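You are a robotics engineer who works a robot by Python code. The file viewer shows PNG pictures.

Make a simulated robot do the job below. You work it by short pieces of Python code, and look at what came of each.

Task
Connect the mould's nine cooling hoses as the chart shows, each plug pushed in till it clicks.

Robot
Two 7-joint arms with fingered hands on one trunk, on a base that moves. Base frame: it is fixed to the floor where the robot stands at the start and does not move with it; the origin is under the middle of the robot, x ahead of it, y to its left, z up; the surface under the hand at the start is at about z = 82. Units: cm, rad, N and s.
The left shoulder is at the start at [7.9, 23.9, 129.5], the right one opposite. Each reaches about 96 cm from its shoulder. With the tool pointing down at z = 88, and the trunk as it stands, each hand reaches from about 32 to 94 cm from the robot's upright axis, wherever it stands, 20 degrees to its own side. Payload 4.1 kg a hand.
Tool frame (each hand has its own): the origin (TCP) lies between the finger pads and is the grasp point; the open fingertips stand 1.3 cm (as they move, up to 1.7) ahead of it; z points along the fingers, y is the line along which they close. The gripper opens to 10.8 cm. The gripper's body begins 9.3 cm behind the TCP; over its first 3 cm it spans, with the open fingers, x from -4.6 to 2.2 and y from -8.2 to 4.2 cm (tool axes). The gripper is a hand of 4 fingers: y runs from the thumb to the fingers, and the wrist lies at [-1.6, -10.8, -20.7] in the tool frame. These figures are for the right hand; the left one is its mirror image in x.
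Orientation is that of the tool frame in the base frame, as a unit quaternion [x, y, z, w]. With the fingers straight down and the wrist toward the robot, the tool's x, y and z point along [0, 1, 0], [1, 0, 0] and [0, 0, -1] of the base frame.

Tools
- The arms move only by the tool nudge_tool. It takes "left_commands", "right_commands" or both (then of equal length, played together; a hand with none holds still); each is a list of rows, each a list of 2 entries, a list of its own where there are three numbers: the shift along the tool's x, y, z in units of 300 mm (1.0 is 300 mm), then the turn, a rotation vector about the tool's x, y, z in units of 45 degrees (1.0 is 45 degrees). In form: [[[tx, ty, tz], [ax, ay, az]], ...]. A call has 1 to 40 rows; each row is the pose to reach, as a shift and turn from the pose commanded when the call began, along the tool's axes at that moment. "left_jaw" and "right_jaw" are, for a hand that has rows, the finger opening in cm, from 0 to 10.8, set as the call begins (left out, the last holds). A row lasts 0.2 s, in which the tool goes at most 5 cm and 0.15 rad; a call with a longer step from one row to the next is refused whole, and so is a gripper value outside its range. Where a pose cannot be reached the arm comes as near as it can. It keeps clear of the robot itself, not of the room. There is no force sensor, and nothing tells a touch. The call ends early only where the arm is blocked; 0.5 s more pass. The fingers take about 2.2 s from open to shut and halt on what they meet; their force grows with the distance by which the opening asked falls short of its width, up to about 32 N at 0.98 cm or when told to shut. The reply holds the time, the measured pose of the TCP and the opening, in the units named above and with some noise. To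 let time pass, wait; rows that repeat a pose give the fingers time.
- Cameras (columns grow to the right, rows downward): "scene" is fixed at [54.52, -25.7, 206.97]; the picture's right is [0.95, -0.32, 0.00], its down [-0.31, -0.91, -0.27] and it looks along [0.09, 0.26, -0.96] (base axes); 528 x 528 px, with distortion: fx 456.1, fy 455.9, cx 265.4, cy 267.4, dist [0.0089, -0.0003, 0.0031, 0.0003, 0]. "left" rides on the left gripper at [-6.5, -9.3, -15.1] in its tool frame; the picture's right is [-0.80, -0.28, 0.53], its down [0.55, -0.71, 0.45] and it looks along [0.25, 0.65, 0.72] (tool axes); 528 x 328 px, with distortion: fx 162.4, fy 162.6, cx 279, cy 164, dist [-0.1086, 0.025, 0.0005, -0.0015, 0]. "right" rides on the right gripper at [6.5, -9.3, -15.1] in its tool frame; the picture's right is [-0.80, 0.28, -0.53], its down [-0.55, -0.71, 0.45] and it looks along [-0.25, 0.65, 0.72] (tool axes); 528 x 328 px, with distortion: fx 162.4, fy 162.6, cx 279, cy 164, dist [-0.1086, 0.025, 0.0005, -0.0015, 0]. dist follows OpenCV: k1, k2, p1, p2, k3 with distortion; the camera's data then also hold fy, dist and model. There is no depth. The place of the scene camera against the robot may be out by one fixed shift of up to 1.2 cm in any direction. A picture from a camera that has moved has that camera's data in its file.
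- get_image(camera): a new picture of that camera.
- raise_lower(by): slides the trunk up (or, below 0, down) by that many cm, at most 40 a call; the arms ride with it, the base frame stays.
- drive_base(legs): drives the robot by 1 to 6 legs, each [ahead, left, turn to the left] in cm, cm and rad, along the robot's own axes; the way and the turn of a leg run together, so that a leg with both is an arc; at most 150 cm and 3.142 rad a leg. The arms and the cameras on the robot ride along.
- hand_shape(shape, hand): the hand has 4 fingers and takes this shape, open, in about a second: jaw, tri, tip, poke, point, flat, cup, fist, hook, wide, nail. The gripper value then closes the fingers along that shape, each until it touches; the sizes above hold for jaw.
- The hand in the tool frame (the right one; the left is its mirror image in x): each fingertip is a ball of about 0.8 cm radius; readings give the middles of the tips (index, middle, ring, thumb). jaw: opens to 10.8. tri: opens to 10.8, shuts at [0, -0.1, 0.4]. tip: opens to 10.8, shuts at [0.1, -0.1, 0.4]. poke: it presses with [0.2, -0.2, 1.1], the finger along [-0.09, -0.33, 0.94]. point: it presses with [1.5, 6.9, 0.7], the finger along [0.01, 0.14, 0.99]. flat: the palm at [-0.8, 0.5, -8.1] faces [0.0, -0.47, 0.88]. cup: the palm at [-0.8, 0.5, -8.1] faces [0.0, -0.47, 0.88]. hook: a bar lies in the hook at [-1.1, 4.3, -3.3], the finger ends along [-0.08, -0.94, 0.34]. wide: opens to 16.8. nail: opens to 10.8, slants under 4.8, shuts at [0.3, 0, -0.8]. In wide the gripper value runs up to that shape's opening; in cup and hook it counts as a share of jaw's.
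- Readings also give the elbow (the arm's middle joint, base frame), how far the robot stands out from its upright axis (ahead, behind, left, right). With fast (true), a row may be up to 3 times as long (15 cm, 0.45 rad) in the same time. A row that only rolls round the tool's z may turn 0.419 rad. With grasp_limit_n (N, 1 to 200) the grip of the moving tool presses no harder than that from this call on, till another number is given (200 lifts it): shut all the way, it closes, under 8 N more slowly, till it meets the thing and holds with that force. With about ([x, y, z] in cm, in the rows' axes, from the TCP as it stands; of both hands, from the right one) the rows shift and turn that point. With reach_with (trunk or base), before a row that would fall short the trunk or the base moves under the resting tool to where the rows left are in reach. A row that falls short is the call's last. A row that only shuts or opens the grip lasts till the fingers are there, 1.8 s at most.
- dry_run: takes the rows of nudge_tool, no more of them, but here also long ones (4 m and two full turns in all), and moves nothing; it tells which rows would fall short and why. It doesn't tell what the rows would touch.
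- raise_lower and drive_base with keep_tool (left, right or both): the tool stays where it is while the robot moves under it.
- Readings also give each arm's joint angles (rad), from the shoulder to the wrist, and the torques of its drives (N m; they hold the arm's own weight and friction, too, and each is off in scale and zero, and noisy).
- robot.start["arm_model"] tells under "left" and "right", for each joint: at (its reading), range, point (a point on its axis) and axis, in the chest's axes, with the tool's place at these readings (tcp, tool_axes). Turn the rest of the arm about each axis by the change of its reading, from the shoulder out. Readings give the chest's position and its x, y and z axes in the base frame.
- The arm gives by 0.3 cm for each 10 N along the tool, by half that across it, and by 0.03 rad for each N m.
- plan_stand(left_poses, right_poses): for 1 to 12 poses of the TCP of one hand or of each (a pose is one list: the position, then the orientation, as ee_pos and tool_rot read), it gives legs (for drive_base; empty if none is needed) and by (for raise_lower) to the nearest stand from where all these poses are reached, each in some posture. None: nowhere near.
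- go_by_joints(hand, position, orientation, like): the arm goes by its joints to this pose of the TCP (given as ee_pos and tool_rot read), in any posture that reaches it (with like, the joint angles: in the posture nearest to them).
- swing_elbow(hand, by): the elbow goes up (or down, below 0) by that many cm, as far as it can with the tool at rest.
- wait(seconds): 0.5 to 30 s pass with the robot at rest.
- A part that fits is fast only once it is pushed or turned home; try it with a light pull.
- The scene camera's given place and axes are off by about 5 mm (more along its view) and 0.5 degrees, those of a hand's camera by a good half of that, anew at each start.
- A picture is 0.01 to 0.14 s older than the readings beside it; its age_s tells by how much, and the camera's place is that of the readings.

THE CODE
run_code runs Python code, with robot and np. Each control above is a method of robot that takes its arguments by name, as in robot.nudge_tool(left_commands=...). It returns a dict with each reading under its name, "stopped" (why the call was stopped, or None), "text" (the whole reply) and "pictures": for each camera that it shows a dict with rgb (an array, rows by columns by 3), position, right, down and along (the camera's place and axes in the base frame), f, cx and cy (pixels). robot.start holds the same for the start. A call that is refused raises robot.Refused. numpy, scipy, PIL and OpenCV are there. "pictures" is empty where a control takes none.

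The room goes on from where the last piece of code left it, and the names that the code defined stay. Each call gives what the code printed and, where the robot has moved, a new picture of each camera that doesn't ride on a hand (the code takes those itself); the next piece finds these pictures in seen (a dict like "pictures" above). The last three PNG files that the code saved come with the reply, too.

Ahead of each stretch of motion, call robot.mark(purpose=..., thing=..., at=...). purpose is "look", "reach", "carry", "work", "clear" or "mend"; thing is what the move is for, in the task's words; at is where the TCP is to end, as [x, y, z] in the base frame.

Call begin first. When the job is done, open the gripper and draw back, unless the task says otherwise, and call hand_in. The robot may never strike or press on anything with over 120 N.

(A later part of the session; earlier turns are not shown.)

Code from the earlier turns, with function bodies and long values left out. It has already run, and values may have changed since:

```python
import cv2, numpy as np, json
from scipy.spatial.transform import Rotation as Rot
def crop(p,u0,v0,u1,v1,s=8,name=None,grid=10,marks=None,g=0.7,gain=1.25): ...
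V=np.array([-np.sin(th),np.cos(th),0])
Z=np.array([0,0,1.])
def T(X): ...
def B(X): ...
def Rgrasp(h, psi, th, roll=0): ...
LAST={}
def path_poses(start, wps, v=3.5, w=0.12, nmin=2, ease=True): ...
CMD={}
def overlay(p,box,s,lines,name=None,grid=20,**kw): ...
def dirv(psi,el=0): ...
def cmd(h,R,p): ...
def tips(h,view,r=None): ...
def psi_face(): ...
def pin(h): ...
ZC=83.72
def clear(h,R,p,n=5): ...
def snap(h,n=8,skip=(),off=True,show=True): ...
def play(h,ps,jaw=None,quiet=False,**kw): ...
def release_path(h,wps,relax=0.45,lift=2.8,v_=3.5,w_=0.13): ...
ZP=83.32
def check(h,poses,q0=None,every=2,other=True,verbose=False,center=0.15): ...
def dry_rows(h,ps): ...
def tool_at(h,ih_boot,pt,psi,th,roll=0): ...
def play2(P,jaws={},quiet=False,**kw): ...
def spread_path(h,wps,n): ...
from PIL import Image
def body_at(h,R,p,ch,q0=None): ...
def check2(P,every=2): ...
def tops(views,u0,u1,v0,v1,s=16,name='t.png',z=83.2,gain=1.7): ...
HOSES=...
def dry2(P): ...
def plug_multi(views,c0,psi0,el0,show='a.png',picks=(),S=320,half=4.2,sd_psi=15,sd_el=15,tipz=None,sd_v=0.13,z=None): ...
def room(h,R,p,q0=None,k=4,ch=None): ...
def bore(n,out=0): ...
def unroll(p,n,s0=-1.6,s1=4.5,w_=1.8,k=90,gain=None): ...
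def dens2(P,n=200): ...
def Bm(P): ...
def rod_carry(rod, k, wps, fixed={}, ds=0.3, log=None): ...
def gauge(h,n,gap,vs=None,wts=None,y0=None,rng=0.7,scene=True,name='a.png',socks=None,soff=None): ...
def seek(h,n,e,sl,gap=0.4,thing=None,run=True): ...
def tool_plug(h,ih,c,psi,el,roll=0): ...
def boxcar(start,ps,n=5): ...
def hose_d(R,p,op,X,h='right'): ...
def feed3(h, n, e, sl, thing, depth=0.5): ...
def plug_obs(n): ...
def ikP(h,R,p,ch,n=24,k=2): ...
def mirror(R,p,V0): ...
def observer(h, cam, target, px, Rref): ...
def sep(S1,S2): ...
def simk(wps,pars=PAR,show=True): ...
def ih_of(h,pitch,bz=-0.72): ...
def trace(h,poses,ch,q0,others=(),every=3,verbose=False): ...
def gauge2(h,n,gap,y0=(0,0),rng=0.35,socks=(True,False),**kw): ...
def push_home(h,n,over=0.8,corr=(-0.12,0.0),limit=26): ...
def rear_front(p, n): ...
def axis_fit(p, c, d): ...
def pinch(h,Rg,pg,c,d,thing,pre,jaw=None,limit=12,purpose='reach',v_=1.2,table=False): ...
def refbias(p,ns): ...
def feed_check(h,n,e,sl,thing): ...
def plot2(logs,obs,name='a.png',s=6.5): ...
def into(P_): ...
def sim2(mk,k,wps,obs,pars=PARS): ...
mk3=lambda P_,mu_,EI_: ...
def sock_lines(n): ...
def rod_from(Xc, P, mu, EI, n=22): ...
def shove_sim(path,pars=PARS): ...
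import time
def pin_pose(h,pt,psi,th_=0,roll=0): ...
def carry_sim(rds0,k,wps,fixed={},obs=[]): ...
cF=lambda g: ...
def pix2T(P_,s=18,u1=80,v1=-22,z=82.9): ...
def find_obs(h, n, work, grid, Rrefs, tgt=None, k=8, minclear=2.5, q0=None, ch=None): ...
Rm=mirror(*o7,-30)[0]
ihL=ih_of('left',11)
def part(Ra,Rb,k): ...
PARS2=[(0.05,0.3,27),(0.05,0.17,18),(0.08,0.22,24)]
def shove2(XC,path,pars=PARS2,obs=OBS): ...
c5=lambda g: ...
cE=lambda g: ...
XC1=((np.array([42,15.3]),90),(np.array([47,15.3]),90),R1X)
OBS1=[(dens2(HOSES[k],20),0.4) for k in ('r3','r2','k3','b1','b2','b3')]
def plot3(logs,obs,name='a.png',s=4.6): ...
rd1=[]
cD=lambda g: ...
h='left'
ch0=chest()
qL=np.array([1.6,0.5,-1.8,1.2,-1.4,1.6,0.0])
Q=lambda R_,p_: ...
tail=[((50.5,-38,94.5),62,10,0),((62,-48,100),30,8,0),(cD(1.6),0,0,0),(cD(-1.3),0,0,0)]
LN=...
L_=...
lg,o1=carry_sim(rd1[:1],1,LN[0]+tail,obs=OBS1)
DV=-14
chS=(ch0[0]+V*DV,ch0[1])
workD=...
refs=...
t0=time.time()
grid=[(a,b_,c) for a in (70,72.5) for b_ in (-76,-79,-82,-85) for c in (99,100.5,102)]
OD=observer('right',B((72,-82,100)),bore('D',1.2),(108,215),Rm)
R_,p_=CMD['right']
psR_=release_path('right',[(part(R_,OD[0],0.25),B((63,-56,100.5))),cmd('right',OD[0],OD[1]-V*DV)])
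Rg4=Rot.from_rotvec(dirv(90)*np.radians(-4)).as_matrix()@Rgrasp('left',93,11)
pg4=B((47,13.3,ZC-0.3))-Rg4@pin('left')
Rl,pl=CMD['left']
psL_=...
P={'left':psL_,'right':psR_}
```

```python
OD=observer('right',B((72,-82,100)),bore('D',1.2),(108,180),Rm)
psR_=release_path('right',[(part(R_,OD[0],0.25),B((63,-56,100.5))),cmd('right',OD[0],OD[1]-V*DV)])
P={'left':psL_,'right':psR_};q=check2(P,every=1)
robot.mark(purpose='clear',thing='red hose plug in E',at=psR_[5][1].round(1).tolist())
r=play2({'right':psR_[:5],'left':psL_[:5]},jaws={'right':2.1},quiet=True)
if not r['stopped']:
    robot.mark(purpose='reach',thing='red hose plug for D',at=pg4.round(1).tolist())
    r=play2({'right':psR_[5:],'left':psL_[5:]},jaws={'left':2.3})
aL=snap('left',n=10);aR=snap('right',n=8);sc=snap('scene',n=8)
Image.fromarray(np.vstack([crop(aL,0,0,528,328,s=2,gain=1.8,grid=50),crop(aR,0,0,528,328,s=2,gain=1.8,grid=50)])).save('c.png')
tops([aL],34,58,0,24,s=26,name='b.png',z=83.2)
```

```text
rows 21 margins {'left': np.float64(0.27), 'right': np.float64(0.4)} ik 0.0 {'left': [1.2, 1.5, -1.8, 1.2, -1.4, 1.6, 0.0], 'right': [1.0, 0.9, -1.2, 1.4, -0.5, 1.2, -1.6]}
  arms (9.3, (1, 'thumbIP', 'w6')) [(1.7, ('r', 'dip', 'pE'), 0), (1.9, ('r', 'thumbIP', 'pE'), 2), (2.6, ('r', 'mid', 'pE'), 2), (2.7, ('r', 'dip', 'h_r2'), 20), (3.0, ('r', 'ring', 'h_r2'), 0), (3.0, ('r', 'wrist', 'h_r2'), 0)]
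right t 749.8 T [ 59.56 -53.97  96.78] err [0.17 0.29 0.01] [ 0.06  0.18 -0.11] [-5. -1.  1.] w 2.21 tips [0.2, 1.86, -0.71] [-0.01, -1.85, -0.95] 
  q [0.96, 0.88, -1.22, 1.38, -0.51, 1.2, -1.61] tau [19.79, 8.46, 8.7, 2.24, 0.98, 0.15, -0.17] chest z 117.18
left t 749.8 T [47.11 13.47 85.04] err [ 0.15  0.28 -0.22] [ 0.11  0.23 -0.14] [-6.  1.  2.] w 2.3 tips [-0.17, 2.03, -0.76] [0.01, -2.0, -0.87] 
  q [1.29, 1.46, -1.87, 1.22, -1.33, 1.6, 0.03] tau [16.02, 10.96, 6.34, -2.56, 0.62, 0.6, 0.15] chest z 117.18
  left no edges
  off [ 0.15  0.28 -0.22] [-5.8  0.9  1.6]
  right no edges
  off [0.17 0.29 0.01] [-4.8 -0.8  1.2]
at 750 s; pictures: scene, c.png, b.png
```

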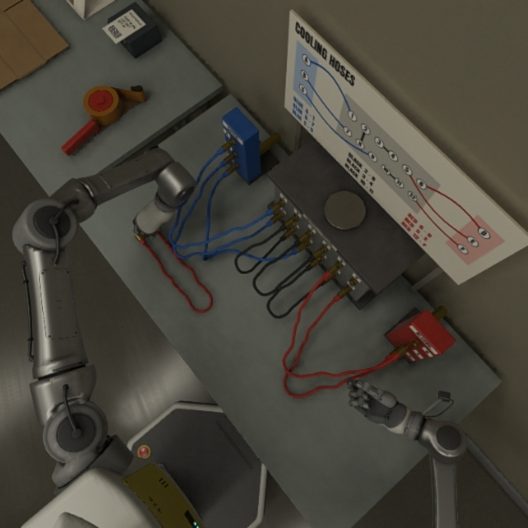

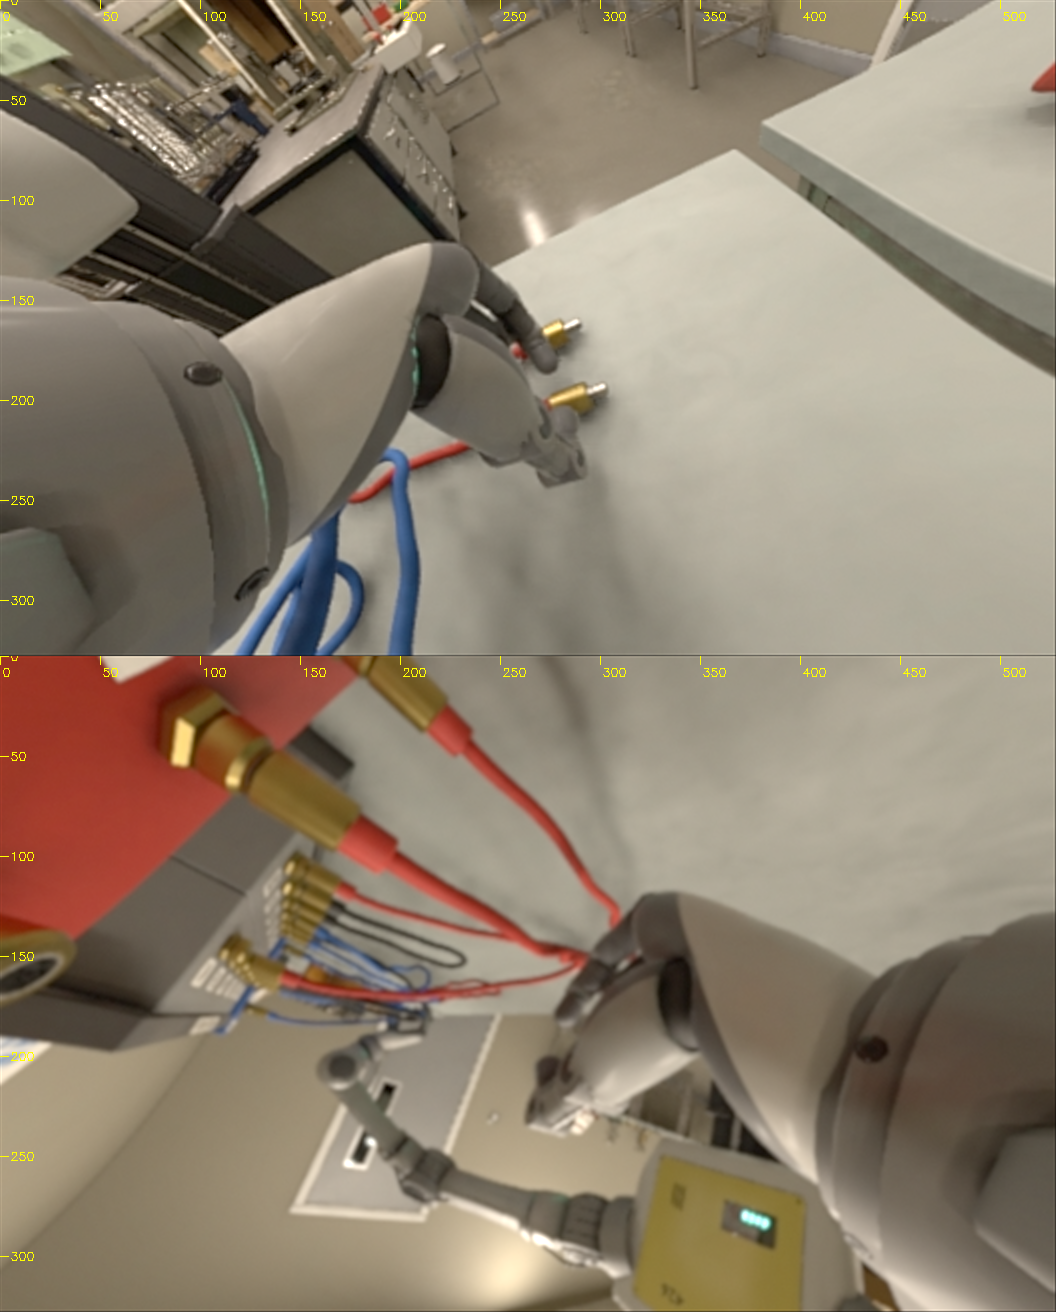

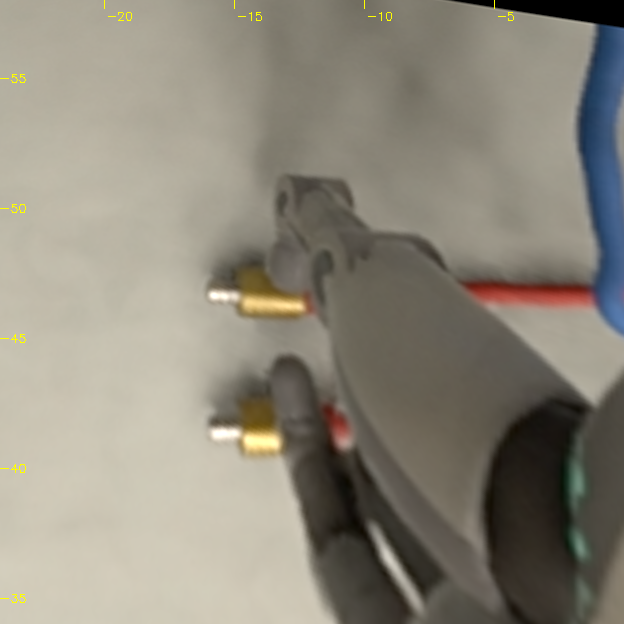

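```python
h='left'
c1R,p1R,_=plug_multi([aL],B((46.75,13.5,ZP)),90,0,show='a.png',z=(ZP,0.03),sd_el=2,sd_v=0.03)
c1L,p1L,_=plug_multi([aL,sc],B((41.5,13.5,ZP)),90,0,show=None,z=(ZP,0.03),sd_el=2)
def nail_roll(h,pt,psi,th_,dz,skew,roll):
    sx=1 if h=='right' else -1;R=Rot.from_rotvec(dirv(psi)*np.radians(roll*sx)).as_matrix()@Rgrasp(h,psi-skew*sx,th_);return R,np.array([pt[0],pt[1],ZC+dz])-R@pin(h)
for th_ in (11,8):
    for rl in (4,6):
        Ra,pa=nail_roll(h,c1R-dirv(p1R)*2.0,p1R,th_,-0.3,3,rl);print(th_,rl,room(h,Ra,pa,k=2),clear(h,Ra,pa,4),round(hose_d(Ra,pa,2.3,np.linspace(T(c1L)+[0,2.5,0],T(c1L)-[0,6,0.3],20),h)-0.8,2))
overlay(aL,(100,180,260,328),5,[(Bm(dens2(HOSES[k],80)[(dens2(HOSES[k],80)[:,1]>-8)]),(0,255,0)) for k in ('b3','b2')],name='b.png',gain=1.8)
```

```text
plug [ 4.676e+01  1.353e+01  8.332e+01  8.768e+01 -2.500e-01  4.000e-02] [18] boot [46.69 11.58 83.33] tip z 83.31 offs [-0. -0.]
plug [4.168e+01 1.326e+01 8.331e+01 8.848e+01 4.500e-01 8.000e-02] [17, 22] boot [41.63 11.31 83.3 ] tip z 83.33 offs [0.16 0.01 0.02 0.2 ]
11 4 (0.46, [(1.2, ('wrist', 'h_b3')), (2.1, ('w6', 'h_b3'))]) [(0.81, 'dip', 'table'), (0.81, 'thumbIP', 'table'), (0.89, 'mid', 'table'), (1.04, 'ring', 'table')] 0.2
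11 6 (0.49, [(1.7, ('wrist', 'h_b3')), (2.7, ('w6', 'h_b3'))]) [(0.71, 'dip', 'table'), (0.77, 'mid', 'table'), (0.93, 'ring', 'table'), (0.93, 'thumbIP', 'table')] 0.1
8 4 (0.46, [(1.8, ('wrist', 'h_b3')), (2.3, ('w6', 'h_b3'))]) [(0.81, 'dip', 'table'), (0.81, 'thumbIP', 'table'), (0.96, 'mid', 'table'), (1.21, 'ring', 'table')] 0.23
8 6 (0.49, [(2.2, ('wrist', 'h_b3')), (2.9, ('w6', 'h_b3'))]) [(0.71, 'dip', 'table'), (0.84, 'mid', 'table'), (0.94, 'thumbIP', 'table'), (1.1, 'ring', 'table')] 0.13
at 750 s; pictures: a.png, b.png
```

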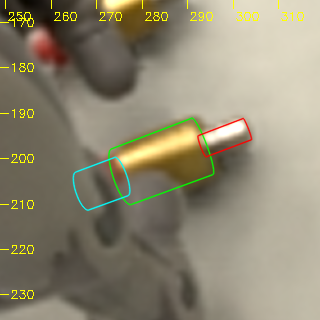

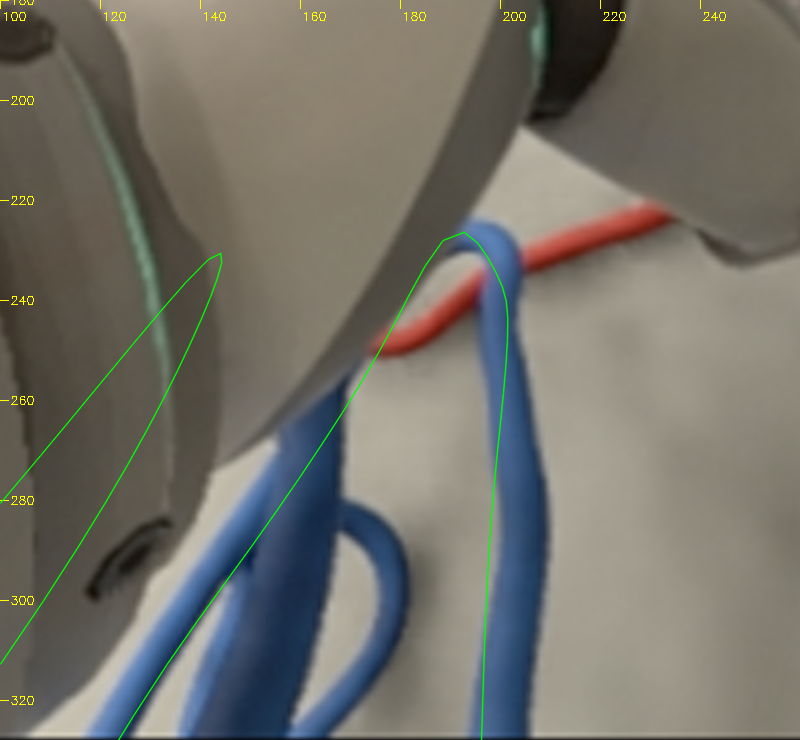

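```python
d=dirv(88.5);Rg4,pg4=nail_roll(h,c1R-d*2.0,88.5,10,-0.34,3,3)
b=pinch(h,Rg4,pg4,c1R,d,'red hose plug for D',pg4+Z*1.4)
```

```text
down F [-0.4 -0.   1.3] [-0.17, 2.03, -0.76] [0.01, -2.0, -0.87]
true-aim [ 0.06 -0.12  0.13]
shut w 0.66 [-0.33, 1.25, -0.59] [-0.11, -1.29, -0.81] F [-0.4  0.5  1.8]
at 752 s; pictures: scene, a.png
```

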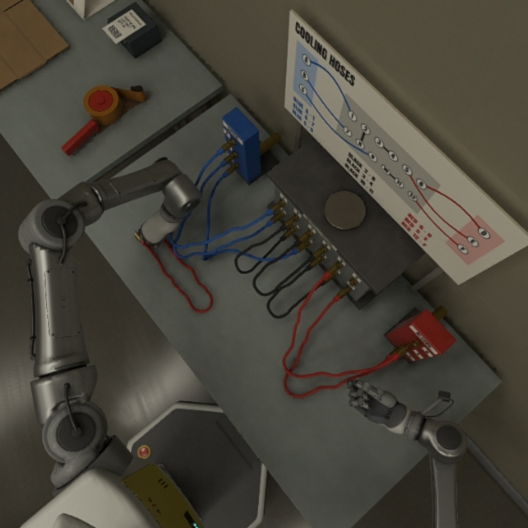

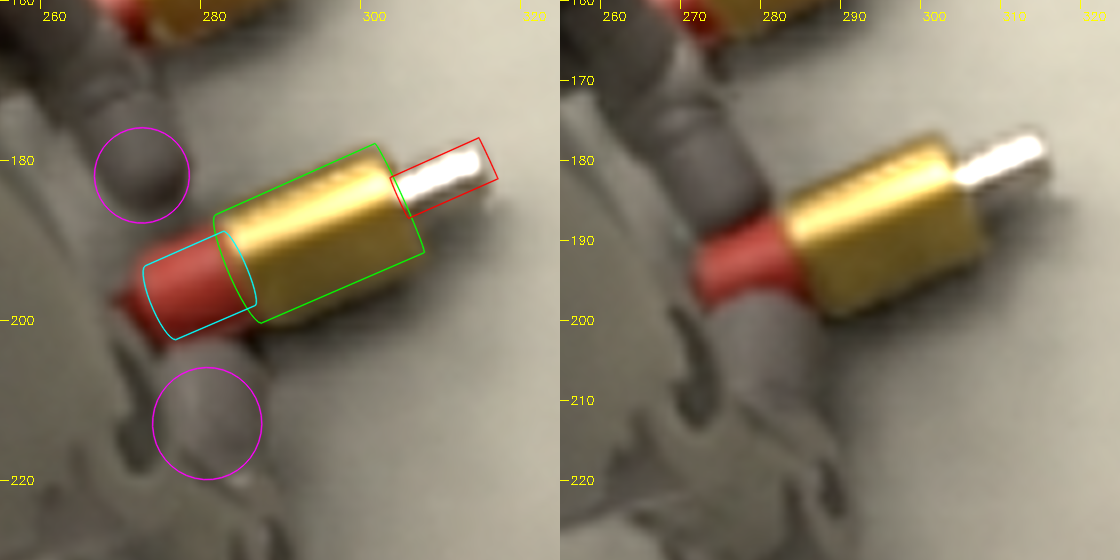

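```python
sc=snap('scene',n=12);aL=snap('left',n=8,off=False);aR=snap('right',n=10,off=False)
L=[(Bm(dens2(HOSES[k],80)),c_) for k,c_ in (('b3',(0,255,0)),('b2',(255,255,0)),('b1',(255,0,255)))]
Image.fromarray(np.hstack([overlay(sc,(130,140,300,320),5,L,gain=1.8),overlay(aR,(130,120,260,220),9,L,gain=1.8)[:900]])).save('a.png')
```

```text
left no edges
  right no edges
at 752 s; pictures: none, as the robot has not moved
```

```python
im1=overlay(sc,(130,140,300,320),5,L,gain=1.8);im2=overlay(aR,(130,120,260,220),9,L,gain=1.8);print(im1.shape,im2.shape)
Image.fromarray(im1).save('a.png');Image.fromarray(im2).save('b.png')
```

```text
(900, 850, 3) (900, 1170, 3)
at 752 s; pictures: a.png, b.png
```

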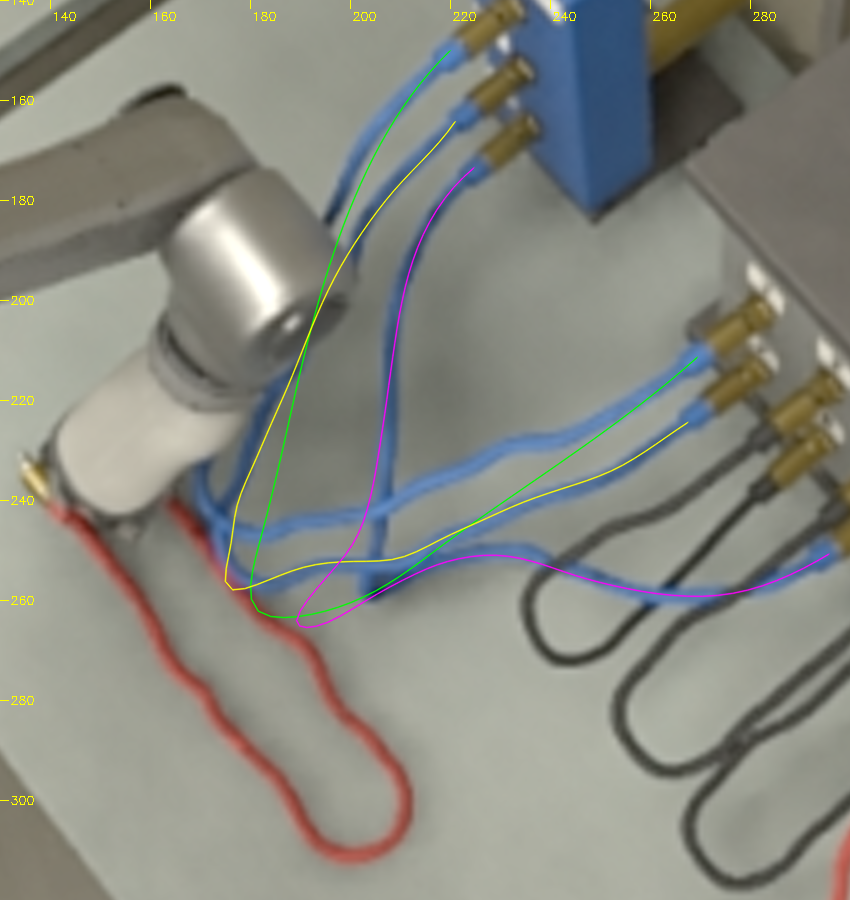

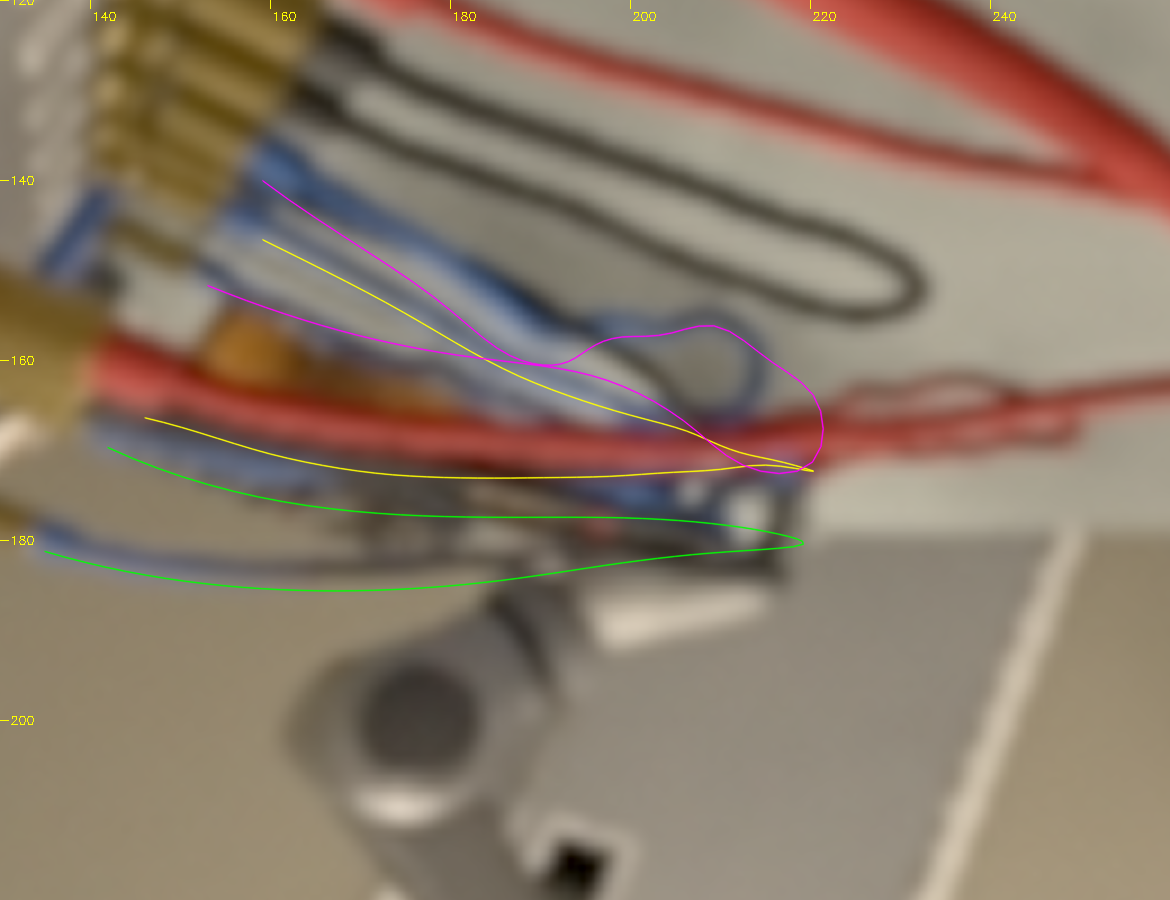

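```python
HOSES['b3']=np.array([(72,11.3,101.3),(66,10.9,99.8),(61,9.9,96.5),(55.5,9,92),(50,7.6,88.3),(47.3,5,87),(48.5,2,87.5),(53,-1.5,90),(58,-4.5,93),(63,-7,95.5),(72,-8.9,97.4)])
ih10=ih_of('left',10);R_,p_=CMD[h]
lane=[((43.8,14.2,85.7),90,1),((40.2,12.5,86.8),94,3),((39.5,3,88),98,5),((40.8,-14,88.5),98,6)]
ps=[(R_,p_+Z*0.4)]+path_poses((R_,p_+Z*0.4),[(R_,p_+Z*1.4)]+[cmd(h,*tool_plug(h,ih10,c_,a_,e_,3)) for c_,a_,e_ in lane],v=2.4,w=0.1)
check(h,ps,every=1);dry_rows(h,ps)
lg,o1=carry_sim([rod for rod in rd1],1,[((46.5,15,84.8),90,0,0)]+[((c_[0],c_[1]+1.8,c_[2]),a_,e_,0) for c_,a_,e_ in lane]+[((40.8,-26.2,88.5),98,6,0)],obs=OBS1)
plot3([l[::2]+l[-1:] for l in lg],[o[0] for o in OBS1])
```

```text
rows 18 margin 0.4 ik err 0.0 q end [1.37, 1.23, -1.76, 1.87, -1.23, 1.57, 1.04]
   [(0.3, ('wrist', 'h_b3'), 0), (0.6, ('thenar', 'h_b3'), 0), (1.2, ('thumbIP', 'table'), 0), (1.3, ('dip', 'table'), 0), (1.4, ('mid', 'table'), 0), (1.6, ('ring', 'table'), 0), (3.0, ('thumbIP', 'h_b3'), 7)]
  dry: every row is in reach
   Mmax [0.  0.7 0.7] end [-0.  -0.7 -0.1] other [[40.6, -24.9, 83.3], 83.4, 2.3] minV -56.3
   Mmax [0.  0.6 0.5] end [-0.  -0.5 -0.1] other [[40.7, -24.9, 83.3], 83.2, 2.5] minV -56.3
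   Mmax [0.  0.6 0.6] end [-0.  -0.6 -0.2] other [[40.3, -24.8, 83.3], 83.0, 2.1] minV -56.2
at 752 s; pictures: scene, a.png
```

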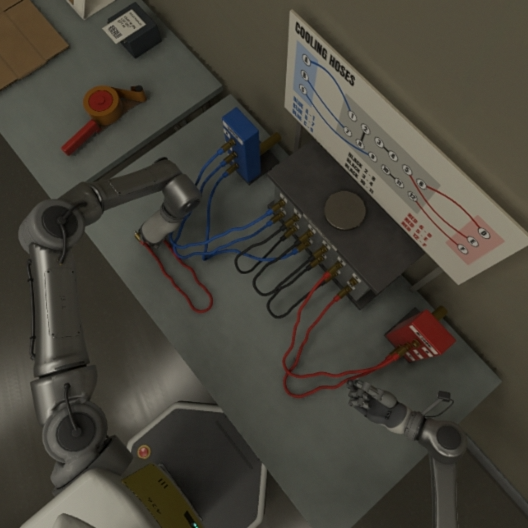

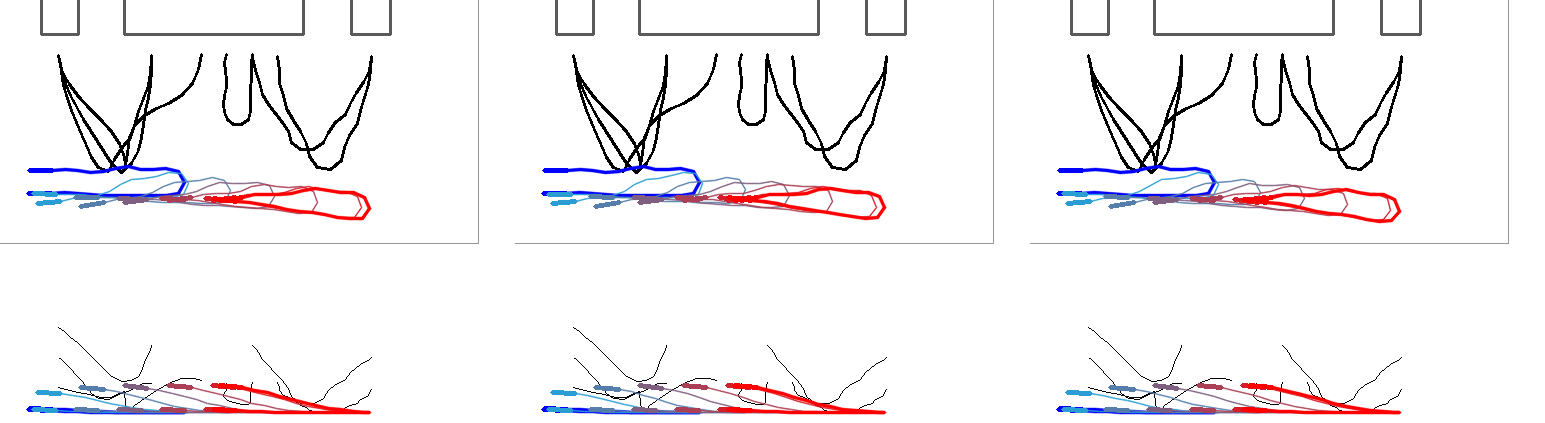

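```python
robot.mark(purpose='carry',thing='red hose plug for D',at=(bore('D',6)).round(1).tolist())
r=play(h,ps,jaw=0,grasp_limit_n=20)
aL=snap('left',n=8,off=False);sc=snap('scene',n=8)
tops([sc],28,80,-74,14,s=12,name='a.png');crop(aL,0,0,528,328,s=2,gain=1.8,grid=50,name='b.png');crop(aL,255,160,325,230,s=8,gain=2.1,g=0.8,name='c.png')
```

```text
left t 757.1 T [ 40.92 -16.06  87.68] err [ 0.05  0.08 -0.06] [-0.12  0.08 -0.16] [-3.  2. -2.] w 0.84 tips [-0.42, 1.29, -0.85] [-0.2, -1.12, -0.88] 
  q [1.41, 1.23, -1.81, 1.89, -1.22, 1.54, 1.03] tau [18.22, 8.46, 7.21, 0.61, 1.39, 0.7, 0.11] chest z 117.62
  left no edges
at 757 s; pictures: scene, a.png, b.png, c.png
```

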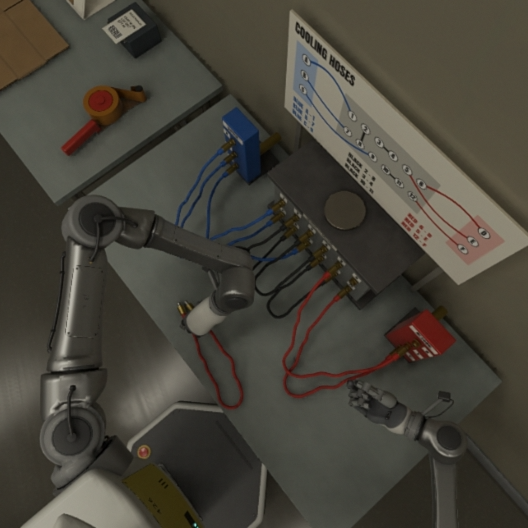

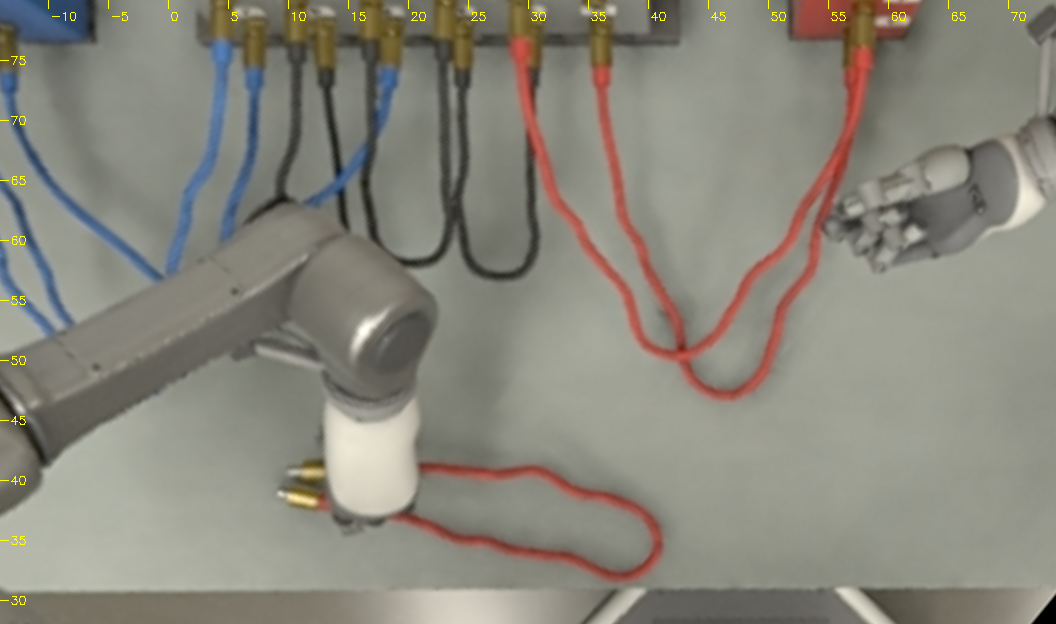

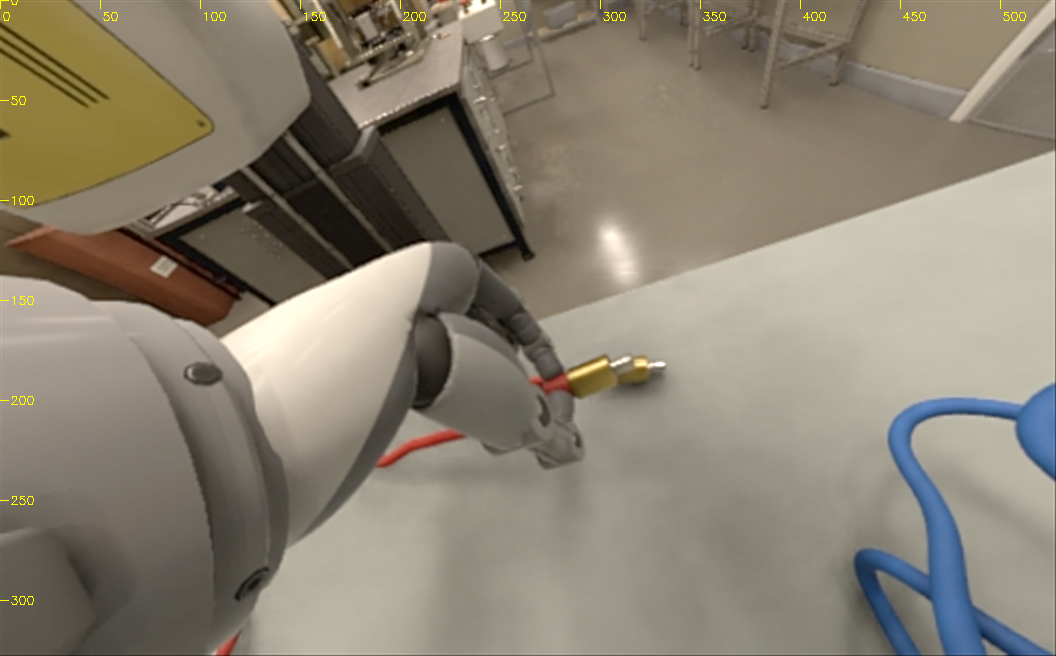

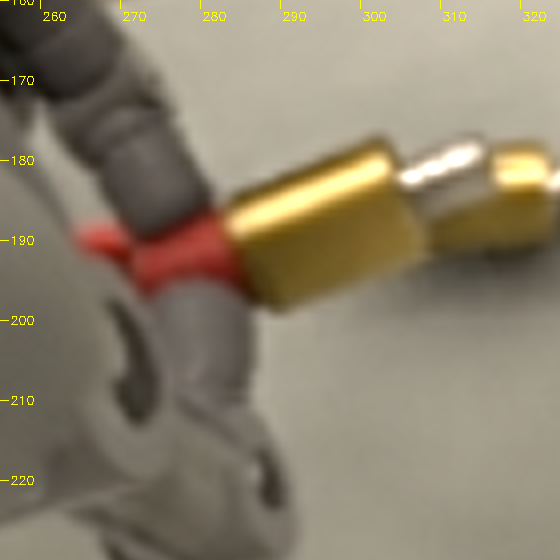

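```python
rdn=[o_[0] for o_ in o1]
lane2=[((44.0,-22,88.8),104,6,3),((45.3,-31,90),100,7,3),((51.5,-39.5,95.5),64,10,7),((62.5,-49,100.3),30,7,13)]
viaD=[cmd(h,*tool_plug(h,ih10,*w_)) for w_ in lane2]
RDn,pDn=tool_plug(h,ih10,cD(1.6),psi_face(),0,17)
ps=path_poses(CMD[h],viaD+[cmd(h,RDn,pDn)],v=2.3,w=0.1)
seatD=tool_plug(h,ih10,cD(-1.3-1.2),psi_face(),0,17)
pR=spread_path('right',[cmd('right',*OD)],len(ps)-6)
q=check2({'left':ps+[seatD],'right':pR},every=1);dry2({'left':ps+path_poses(ps[-1],[seatD],v=1),'right':pR})
print('seat',room(h,*tool_plug(h,ih10,cD(-1.5),psi_face(),0,17),q0=q['left']))
rd0s=[]
for P_,mu_,EI_ in PARS2:
    rd=rod_from(XC1,P_,mu_,EI_);rd.obs=OBS1
    for i in range(6): rd.step()
    rod_carry(rd,1,[((46.5,15,84.8),90,0,0),((43.8,16,85.7),88,1,0),((40.2,14.3,86.8),88,3,0),((39.5,4.8,88),90,5,0),((40.8,-11,88.5),90,6,0),((40.8,-12.2,88.5),98,6,0)],ds=0.4);rd0s.append(rd);print(rd.nodes()[[0,11,12]].round(1).tolist())
lg,o2=carry_sim(rd0s,1,[((c_[0],c_[1]+1.0,c_[2]),a_,e_,-(r_-3)) for c_,a_,e_,r_ in lane2]+[(cD(1.6),0,0,-14),(cD(-1.3),0,0,-14)],obs=OBS1);print([round(min(X[:,0].min() for X in l),1) for l in lg])
plot3([l[::2]+l[-1:] for l in lg],[o[0] for o in OBS1])
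```

```text
rows 30 margins {'left': np.float64(0.3), 'right': np.float64(0.54)} ik 0.0 {'left': [1.9, 0.2, -1.8, 0.7, -1.3, 1.6, -0.7], 'right': [0.9, 1.0, -1.2, 1.2, -0.4, 1.5, -1.8]}
  arms (11.7, (28, 'thumbIP', 'thumbIP')) [(1.9, ('l', 'dip', 'sD'), 29), (2.4, ('l', 'mcp', 'return'), 29), (2.4, ('l', 'pip', 'return'), 29), (2.4, ('l', 'thumbIP', 'return'), 29), (2.5, ('l', 'thenar', 'return'), 29), (3.0, ('r', 'dip', 'h_r2'), 0)]
  dry2: every row is in reach
seat (0.44, [(2.6, ('dip', 'sD')), (3.2, ('thumbIP', 'sD')), (3.4, ('mcp', 'return')), (3.4, ('pip', 'return'))])
[[39.9, -8.0, 83.4], [33.7, -40.1, 82.9], [35.7, -41.8, 82.8]]
[[40.1, -8.1, 83.4], [33.9, -40.2, 82.9], [35.9, -41.8, 82.9]]
[[39.7, -7.9, 83.4], [33.0, -39.8, 82.9], [35.0, -41.6, 82.9]]
   Mmax [0.1 2.3 1. ] end [ 0.1 -2.2 -0.2] other [[45.8, -32.1, 83.3], 104.2, -4.1] minV -64.3
   Mmax [0.1 1.6 0.6] end [ 0.1 -1.6 -0.3] other [[44.3, -31.7, 83.3], 98.2, 1.2] minV -63.7
   Mmax [0.1 2.  0.9] end [ 0.1 -2.  -0.3] other [[43.6, -31.8, 83.3], 101.0, -0.4] minV -63.8
[np.float64(32.0), np.float64(32.4), np.float64(32.1)]
at 757 s; pictures: scene, a.png
```

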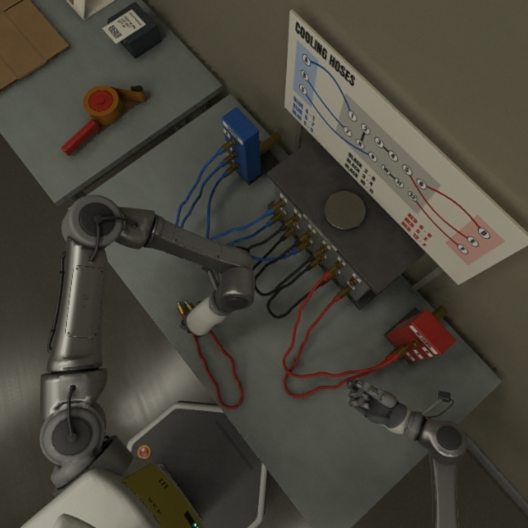

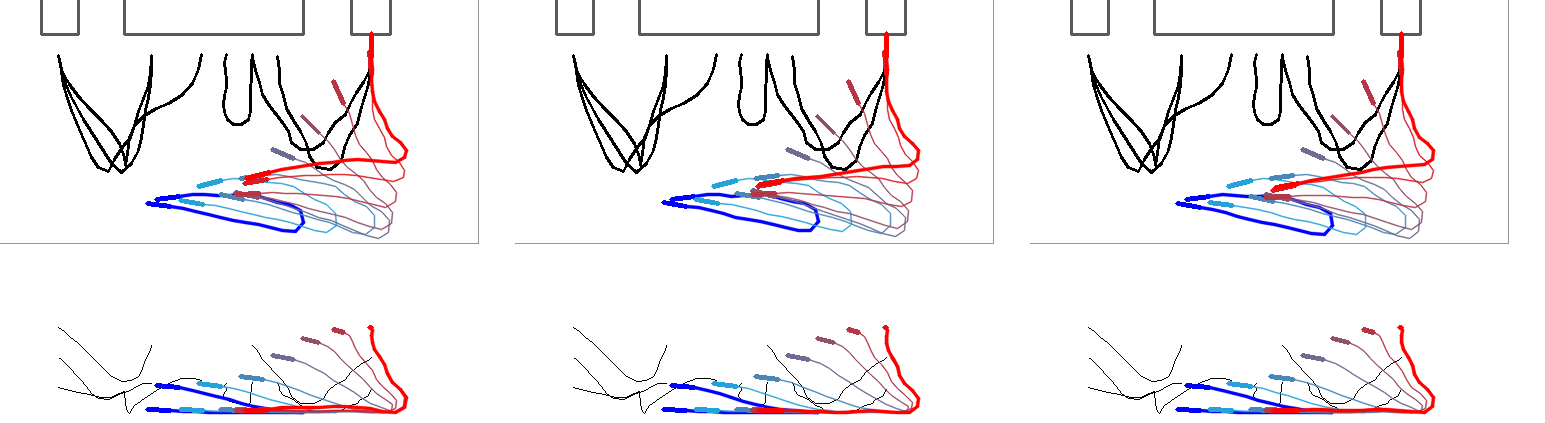

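```python
robot.mark(purpose='carry',thing='red hose plug for D',at=pDn.round(1).tolist())
r=play2({'left':ps,'right':pR},jaws={'left':0},grasp_limit_n=21)
e,sl=gauge2(h,'D',1.6,rng=0.9,socks=(True,True))
Image.fromarray(np.vstack([crop(p,0,0,528,328,s=2,gain=1.8,grid=50) for p in gauge.vs])).save('c.png')
tp=tips(h,gauge.vs[0]);print('nails mid',T((tp[0]+tp[1])/2-bore('D')).round(2))
```

```text
left t 764.2 T [ 69.37 -57.05 100.92] err [0.17 0.23 0.12] [0.08 0.06 0.09] [-4. -4. -1.] w 0.85 tips [-0.26, 1.11, -0.85] [-0.2, -1.12, -0.88] 
  q [1.86, 0.3, -1.64, 0.97, -1.45, 1.64, -0.5] tau [26.36, 11.58, 7.12, -3.69, 0.66, 0.31, 0.04] chest z 117.42
right t 764.2 T [ 59.41 -68.1   96.98] err [0.17 0.36 0.27] [0.15 0.25 0.07] [-5. -1.  3.] w 2.21 tips [0.2, 1.86, -0.71] [-0.01, -1.85, -0.95] 
  q [0.89, 1.05, -1.18, 1.27, -0.47, 1.46, -1.74] tau [18.2, 11.54, 8.64, 1.39, 1.03, 0.28, -0.23] chest z 117.42
  off [-0.06  0.12  0.39] [-6.3 -2.1 -4.4]
   left [0.97 0.24] sock 0.04 [0.23 0.1 ] | front 2.94 y -0.12 slope -2 tip -0.17 [0.43 0.05]
   right [-0.02  1.  ] sock 0.02 [0.24 0.3 ] | front 2.66 y 0.58 slope 3 tip 0.65 [0.22 0.46]
  GAUGE tip gap,left,up [ 1.71 -0.33  0.64] heading,el [-2.8  2.9] resid [-0. -0.] w 0.85
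nails mid [-6.21 -0.14  0.76]
at 764 s; pictures: scene, a.png, b.png, c.png
```

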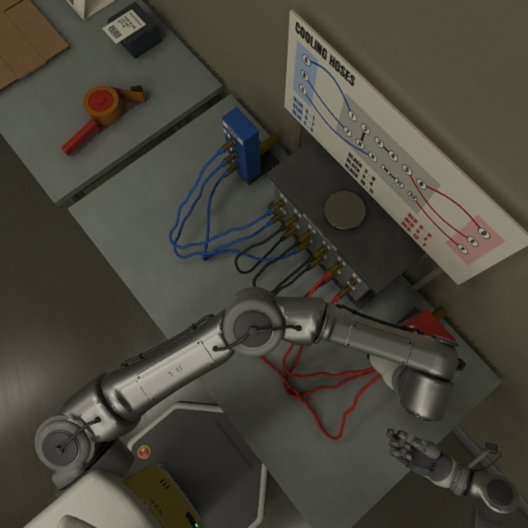

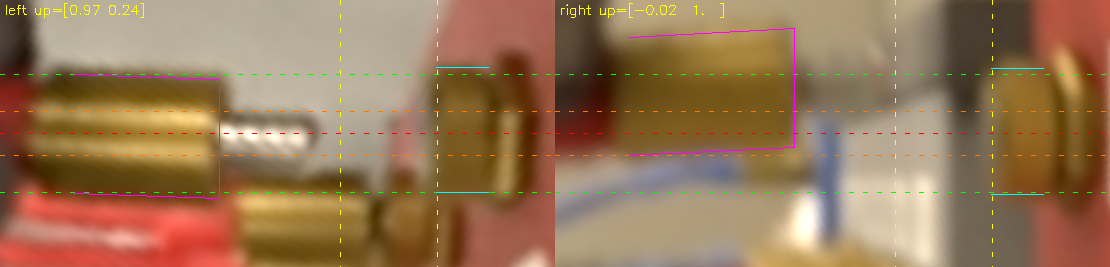

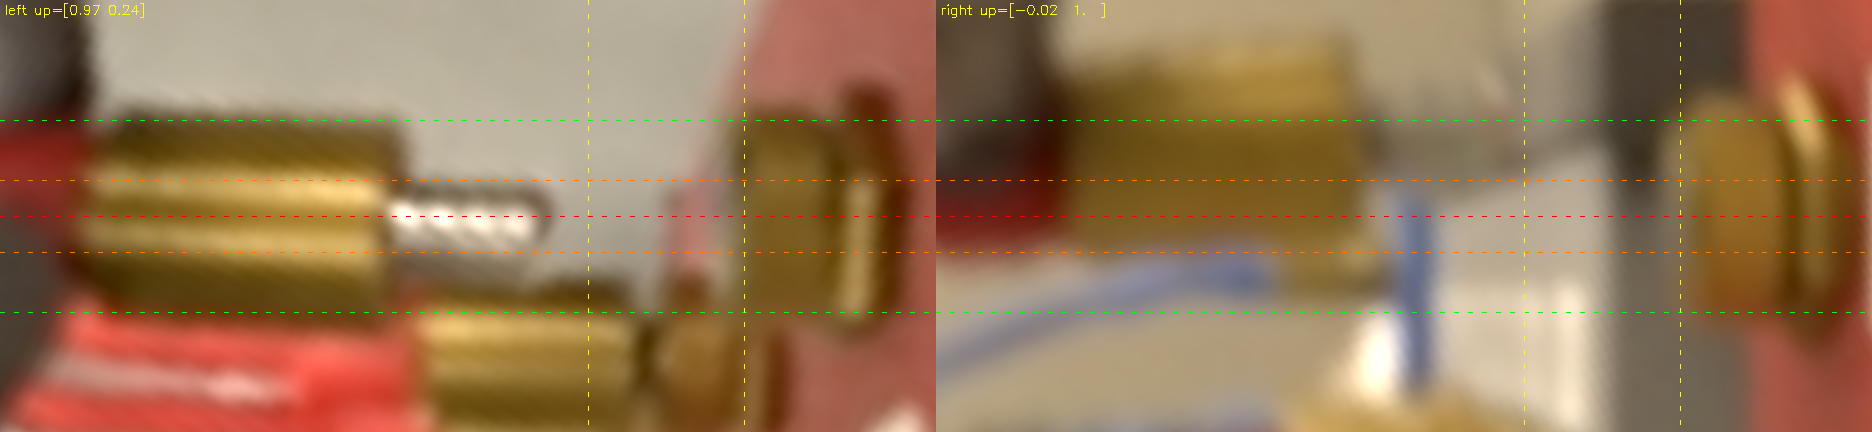

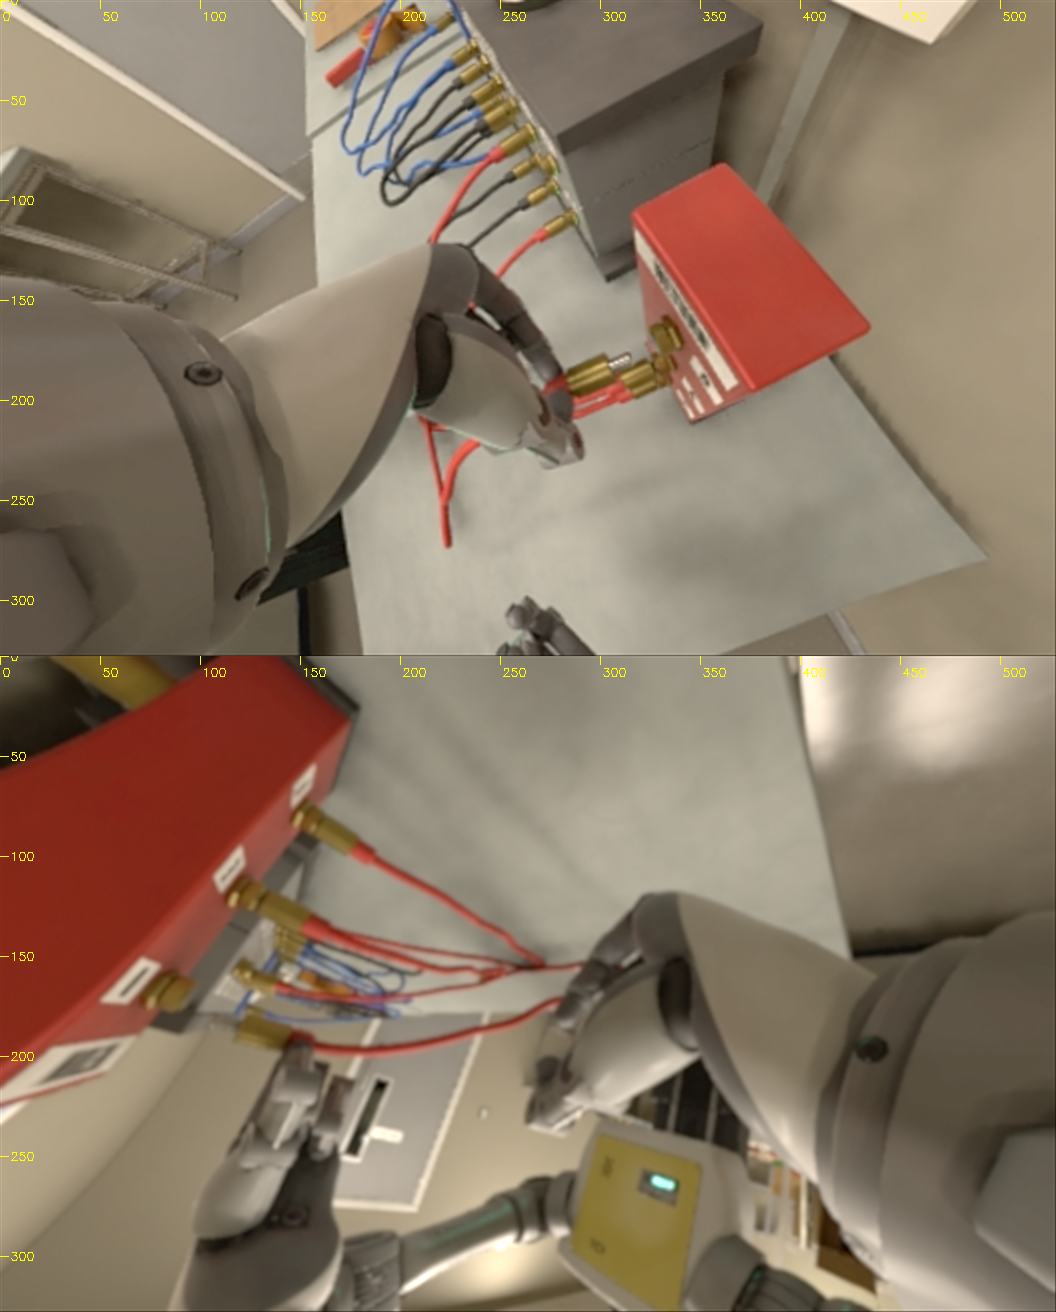

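```python
r=seek(h,'D',np.array([1.6,-0.35,0.72]),np.array([-3.5,4.0]),gap=0.42,thing='red hose plug for D');print(LAST[h+'_fingertips'][0],LAST[h+'_fingertips'][3])
e,sl=gauge2(h,'D',0.42,rng=0.35,socks=(True,True))
tp=tips(h,gauge.vs[0]);print('nails mid',T((tp[0]+tp[1])/2-bore('D')).round(2))
```

```text
seat clear [(2.8, 'dip', 'sD'), (3.04, 'thenar', 'return'), (3.24, 'thumbIP', 'return')] (0.31, [(2.8, ('dip', 'sD')), (3.0, ('thenar', 'return'))])
[-0.39, 1.05, -0.79] [-0.2, -1.12, -0.88]
  off [0.06 0.08 0.02] [-3.2  1.5 -5. ]
   left [0.97 0.24] sock 0.04 [0.35 0.08] | front 1.58 y -0.25 slope 2 tip -0.2 [0.42 0.05]
   right [-0.02  1.  ] sock 0.02 [0.26 0.28] | front 1.6 y -0.11 slope 0 tip -0.11 [0.33 0.31]
  GAUGE tip gap,left,up [ 0.28 -0.18 -0.11] heading,el [2.  0.1] resid [ 0. -0.] w 0.72
nails mid [-4.82 -0.14 -0.02]
at 765 s; pictures: scene, a.png, b.png
```

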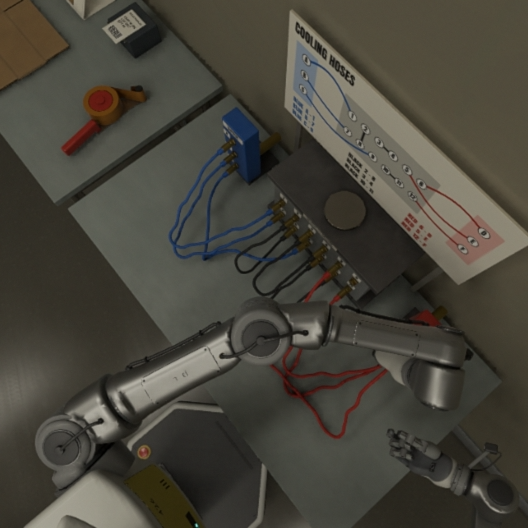

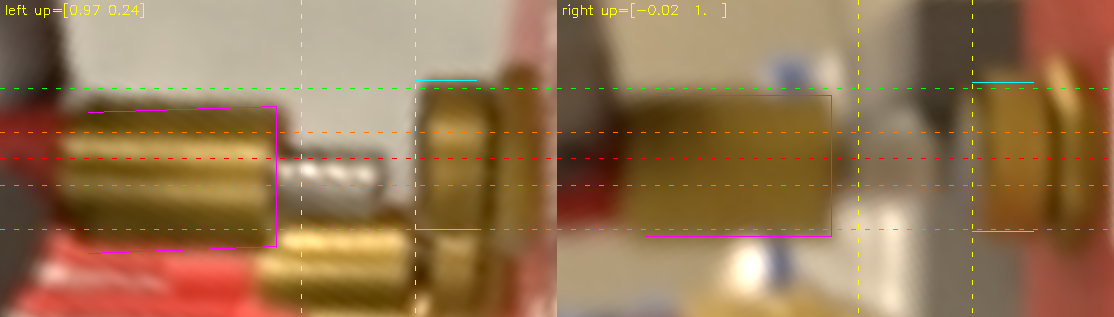

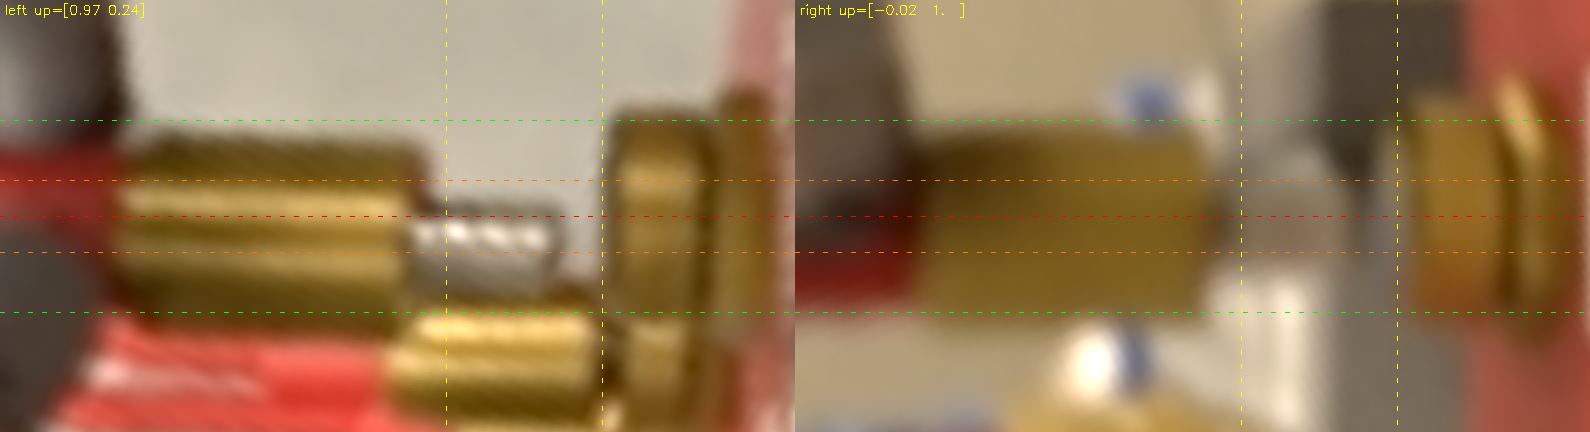

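```python
F=feed3(h,'D',np.array([0.38,-0.24,-0.09]),np.array([-2.0,2.0]),'red hose plug into D',0.6)
aL=snap(h,n=10,off=False);aR=snap('right',n=14,off=False);print(LAST[h+'_fingertips'][0],LAST[h+'_fingertips'][3])
tp=tips(h,aL);print('nails mid',T((tp[0]+tp[1])/2-bore('D')).round(2))
Image.fromarray(np.hstack([unroll(p,'D',s1=5.5,k=120) for p in (aL,aR)])).save('a.png')
```

```text
feed F [ 6.  -0.7 -0.3] lag [-0.18  0.01  0.04] w 0.73
  left edges 0 9 mad 0.1 corr [ 0.07  0.03 -0.18] [-1.4  1.4  0.2] bias [ 0.   -0.57]
  right edges 30 12 mad 0.1 corr [-0.21  0.23  0.19] [ 0.1 -0.4 -2. ] bias [ 0.64 -0.32]
[-0.32, 1.22, -0.7] [-0.2, -1.12, -0.88]
nails mid [-4.06 -0.08  0.36]
at 767 s; pictures: scene, a.png
```

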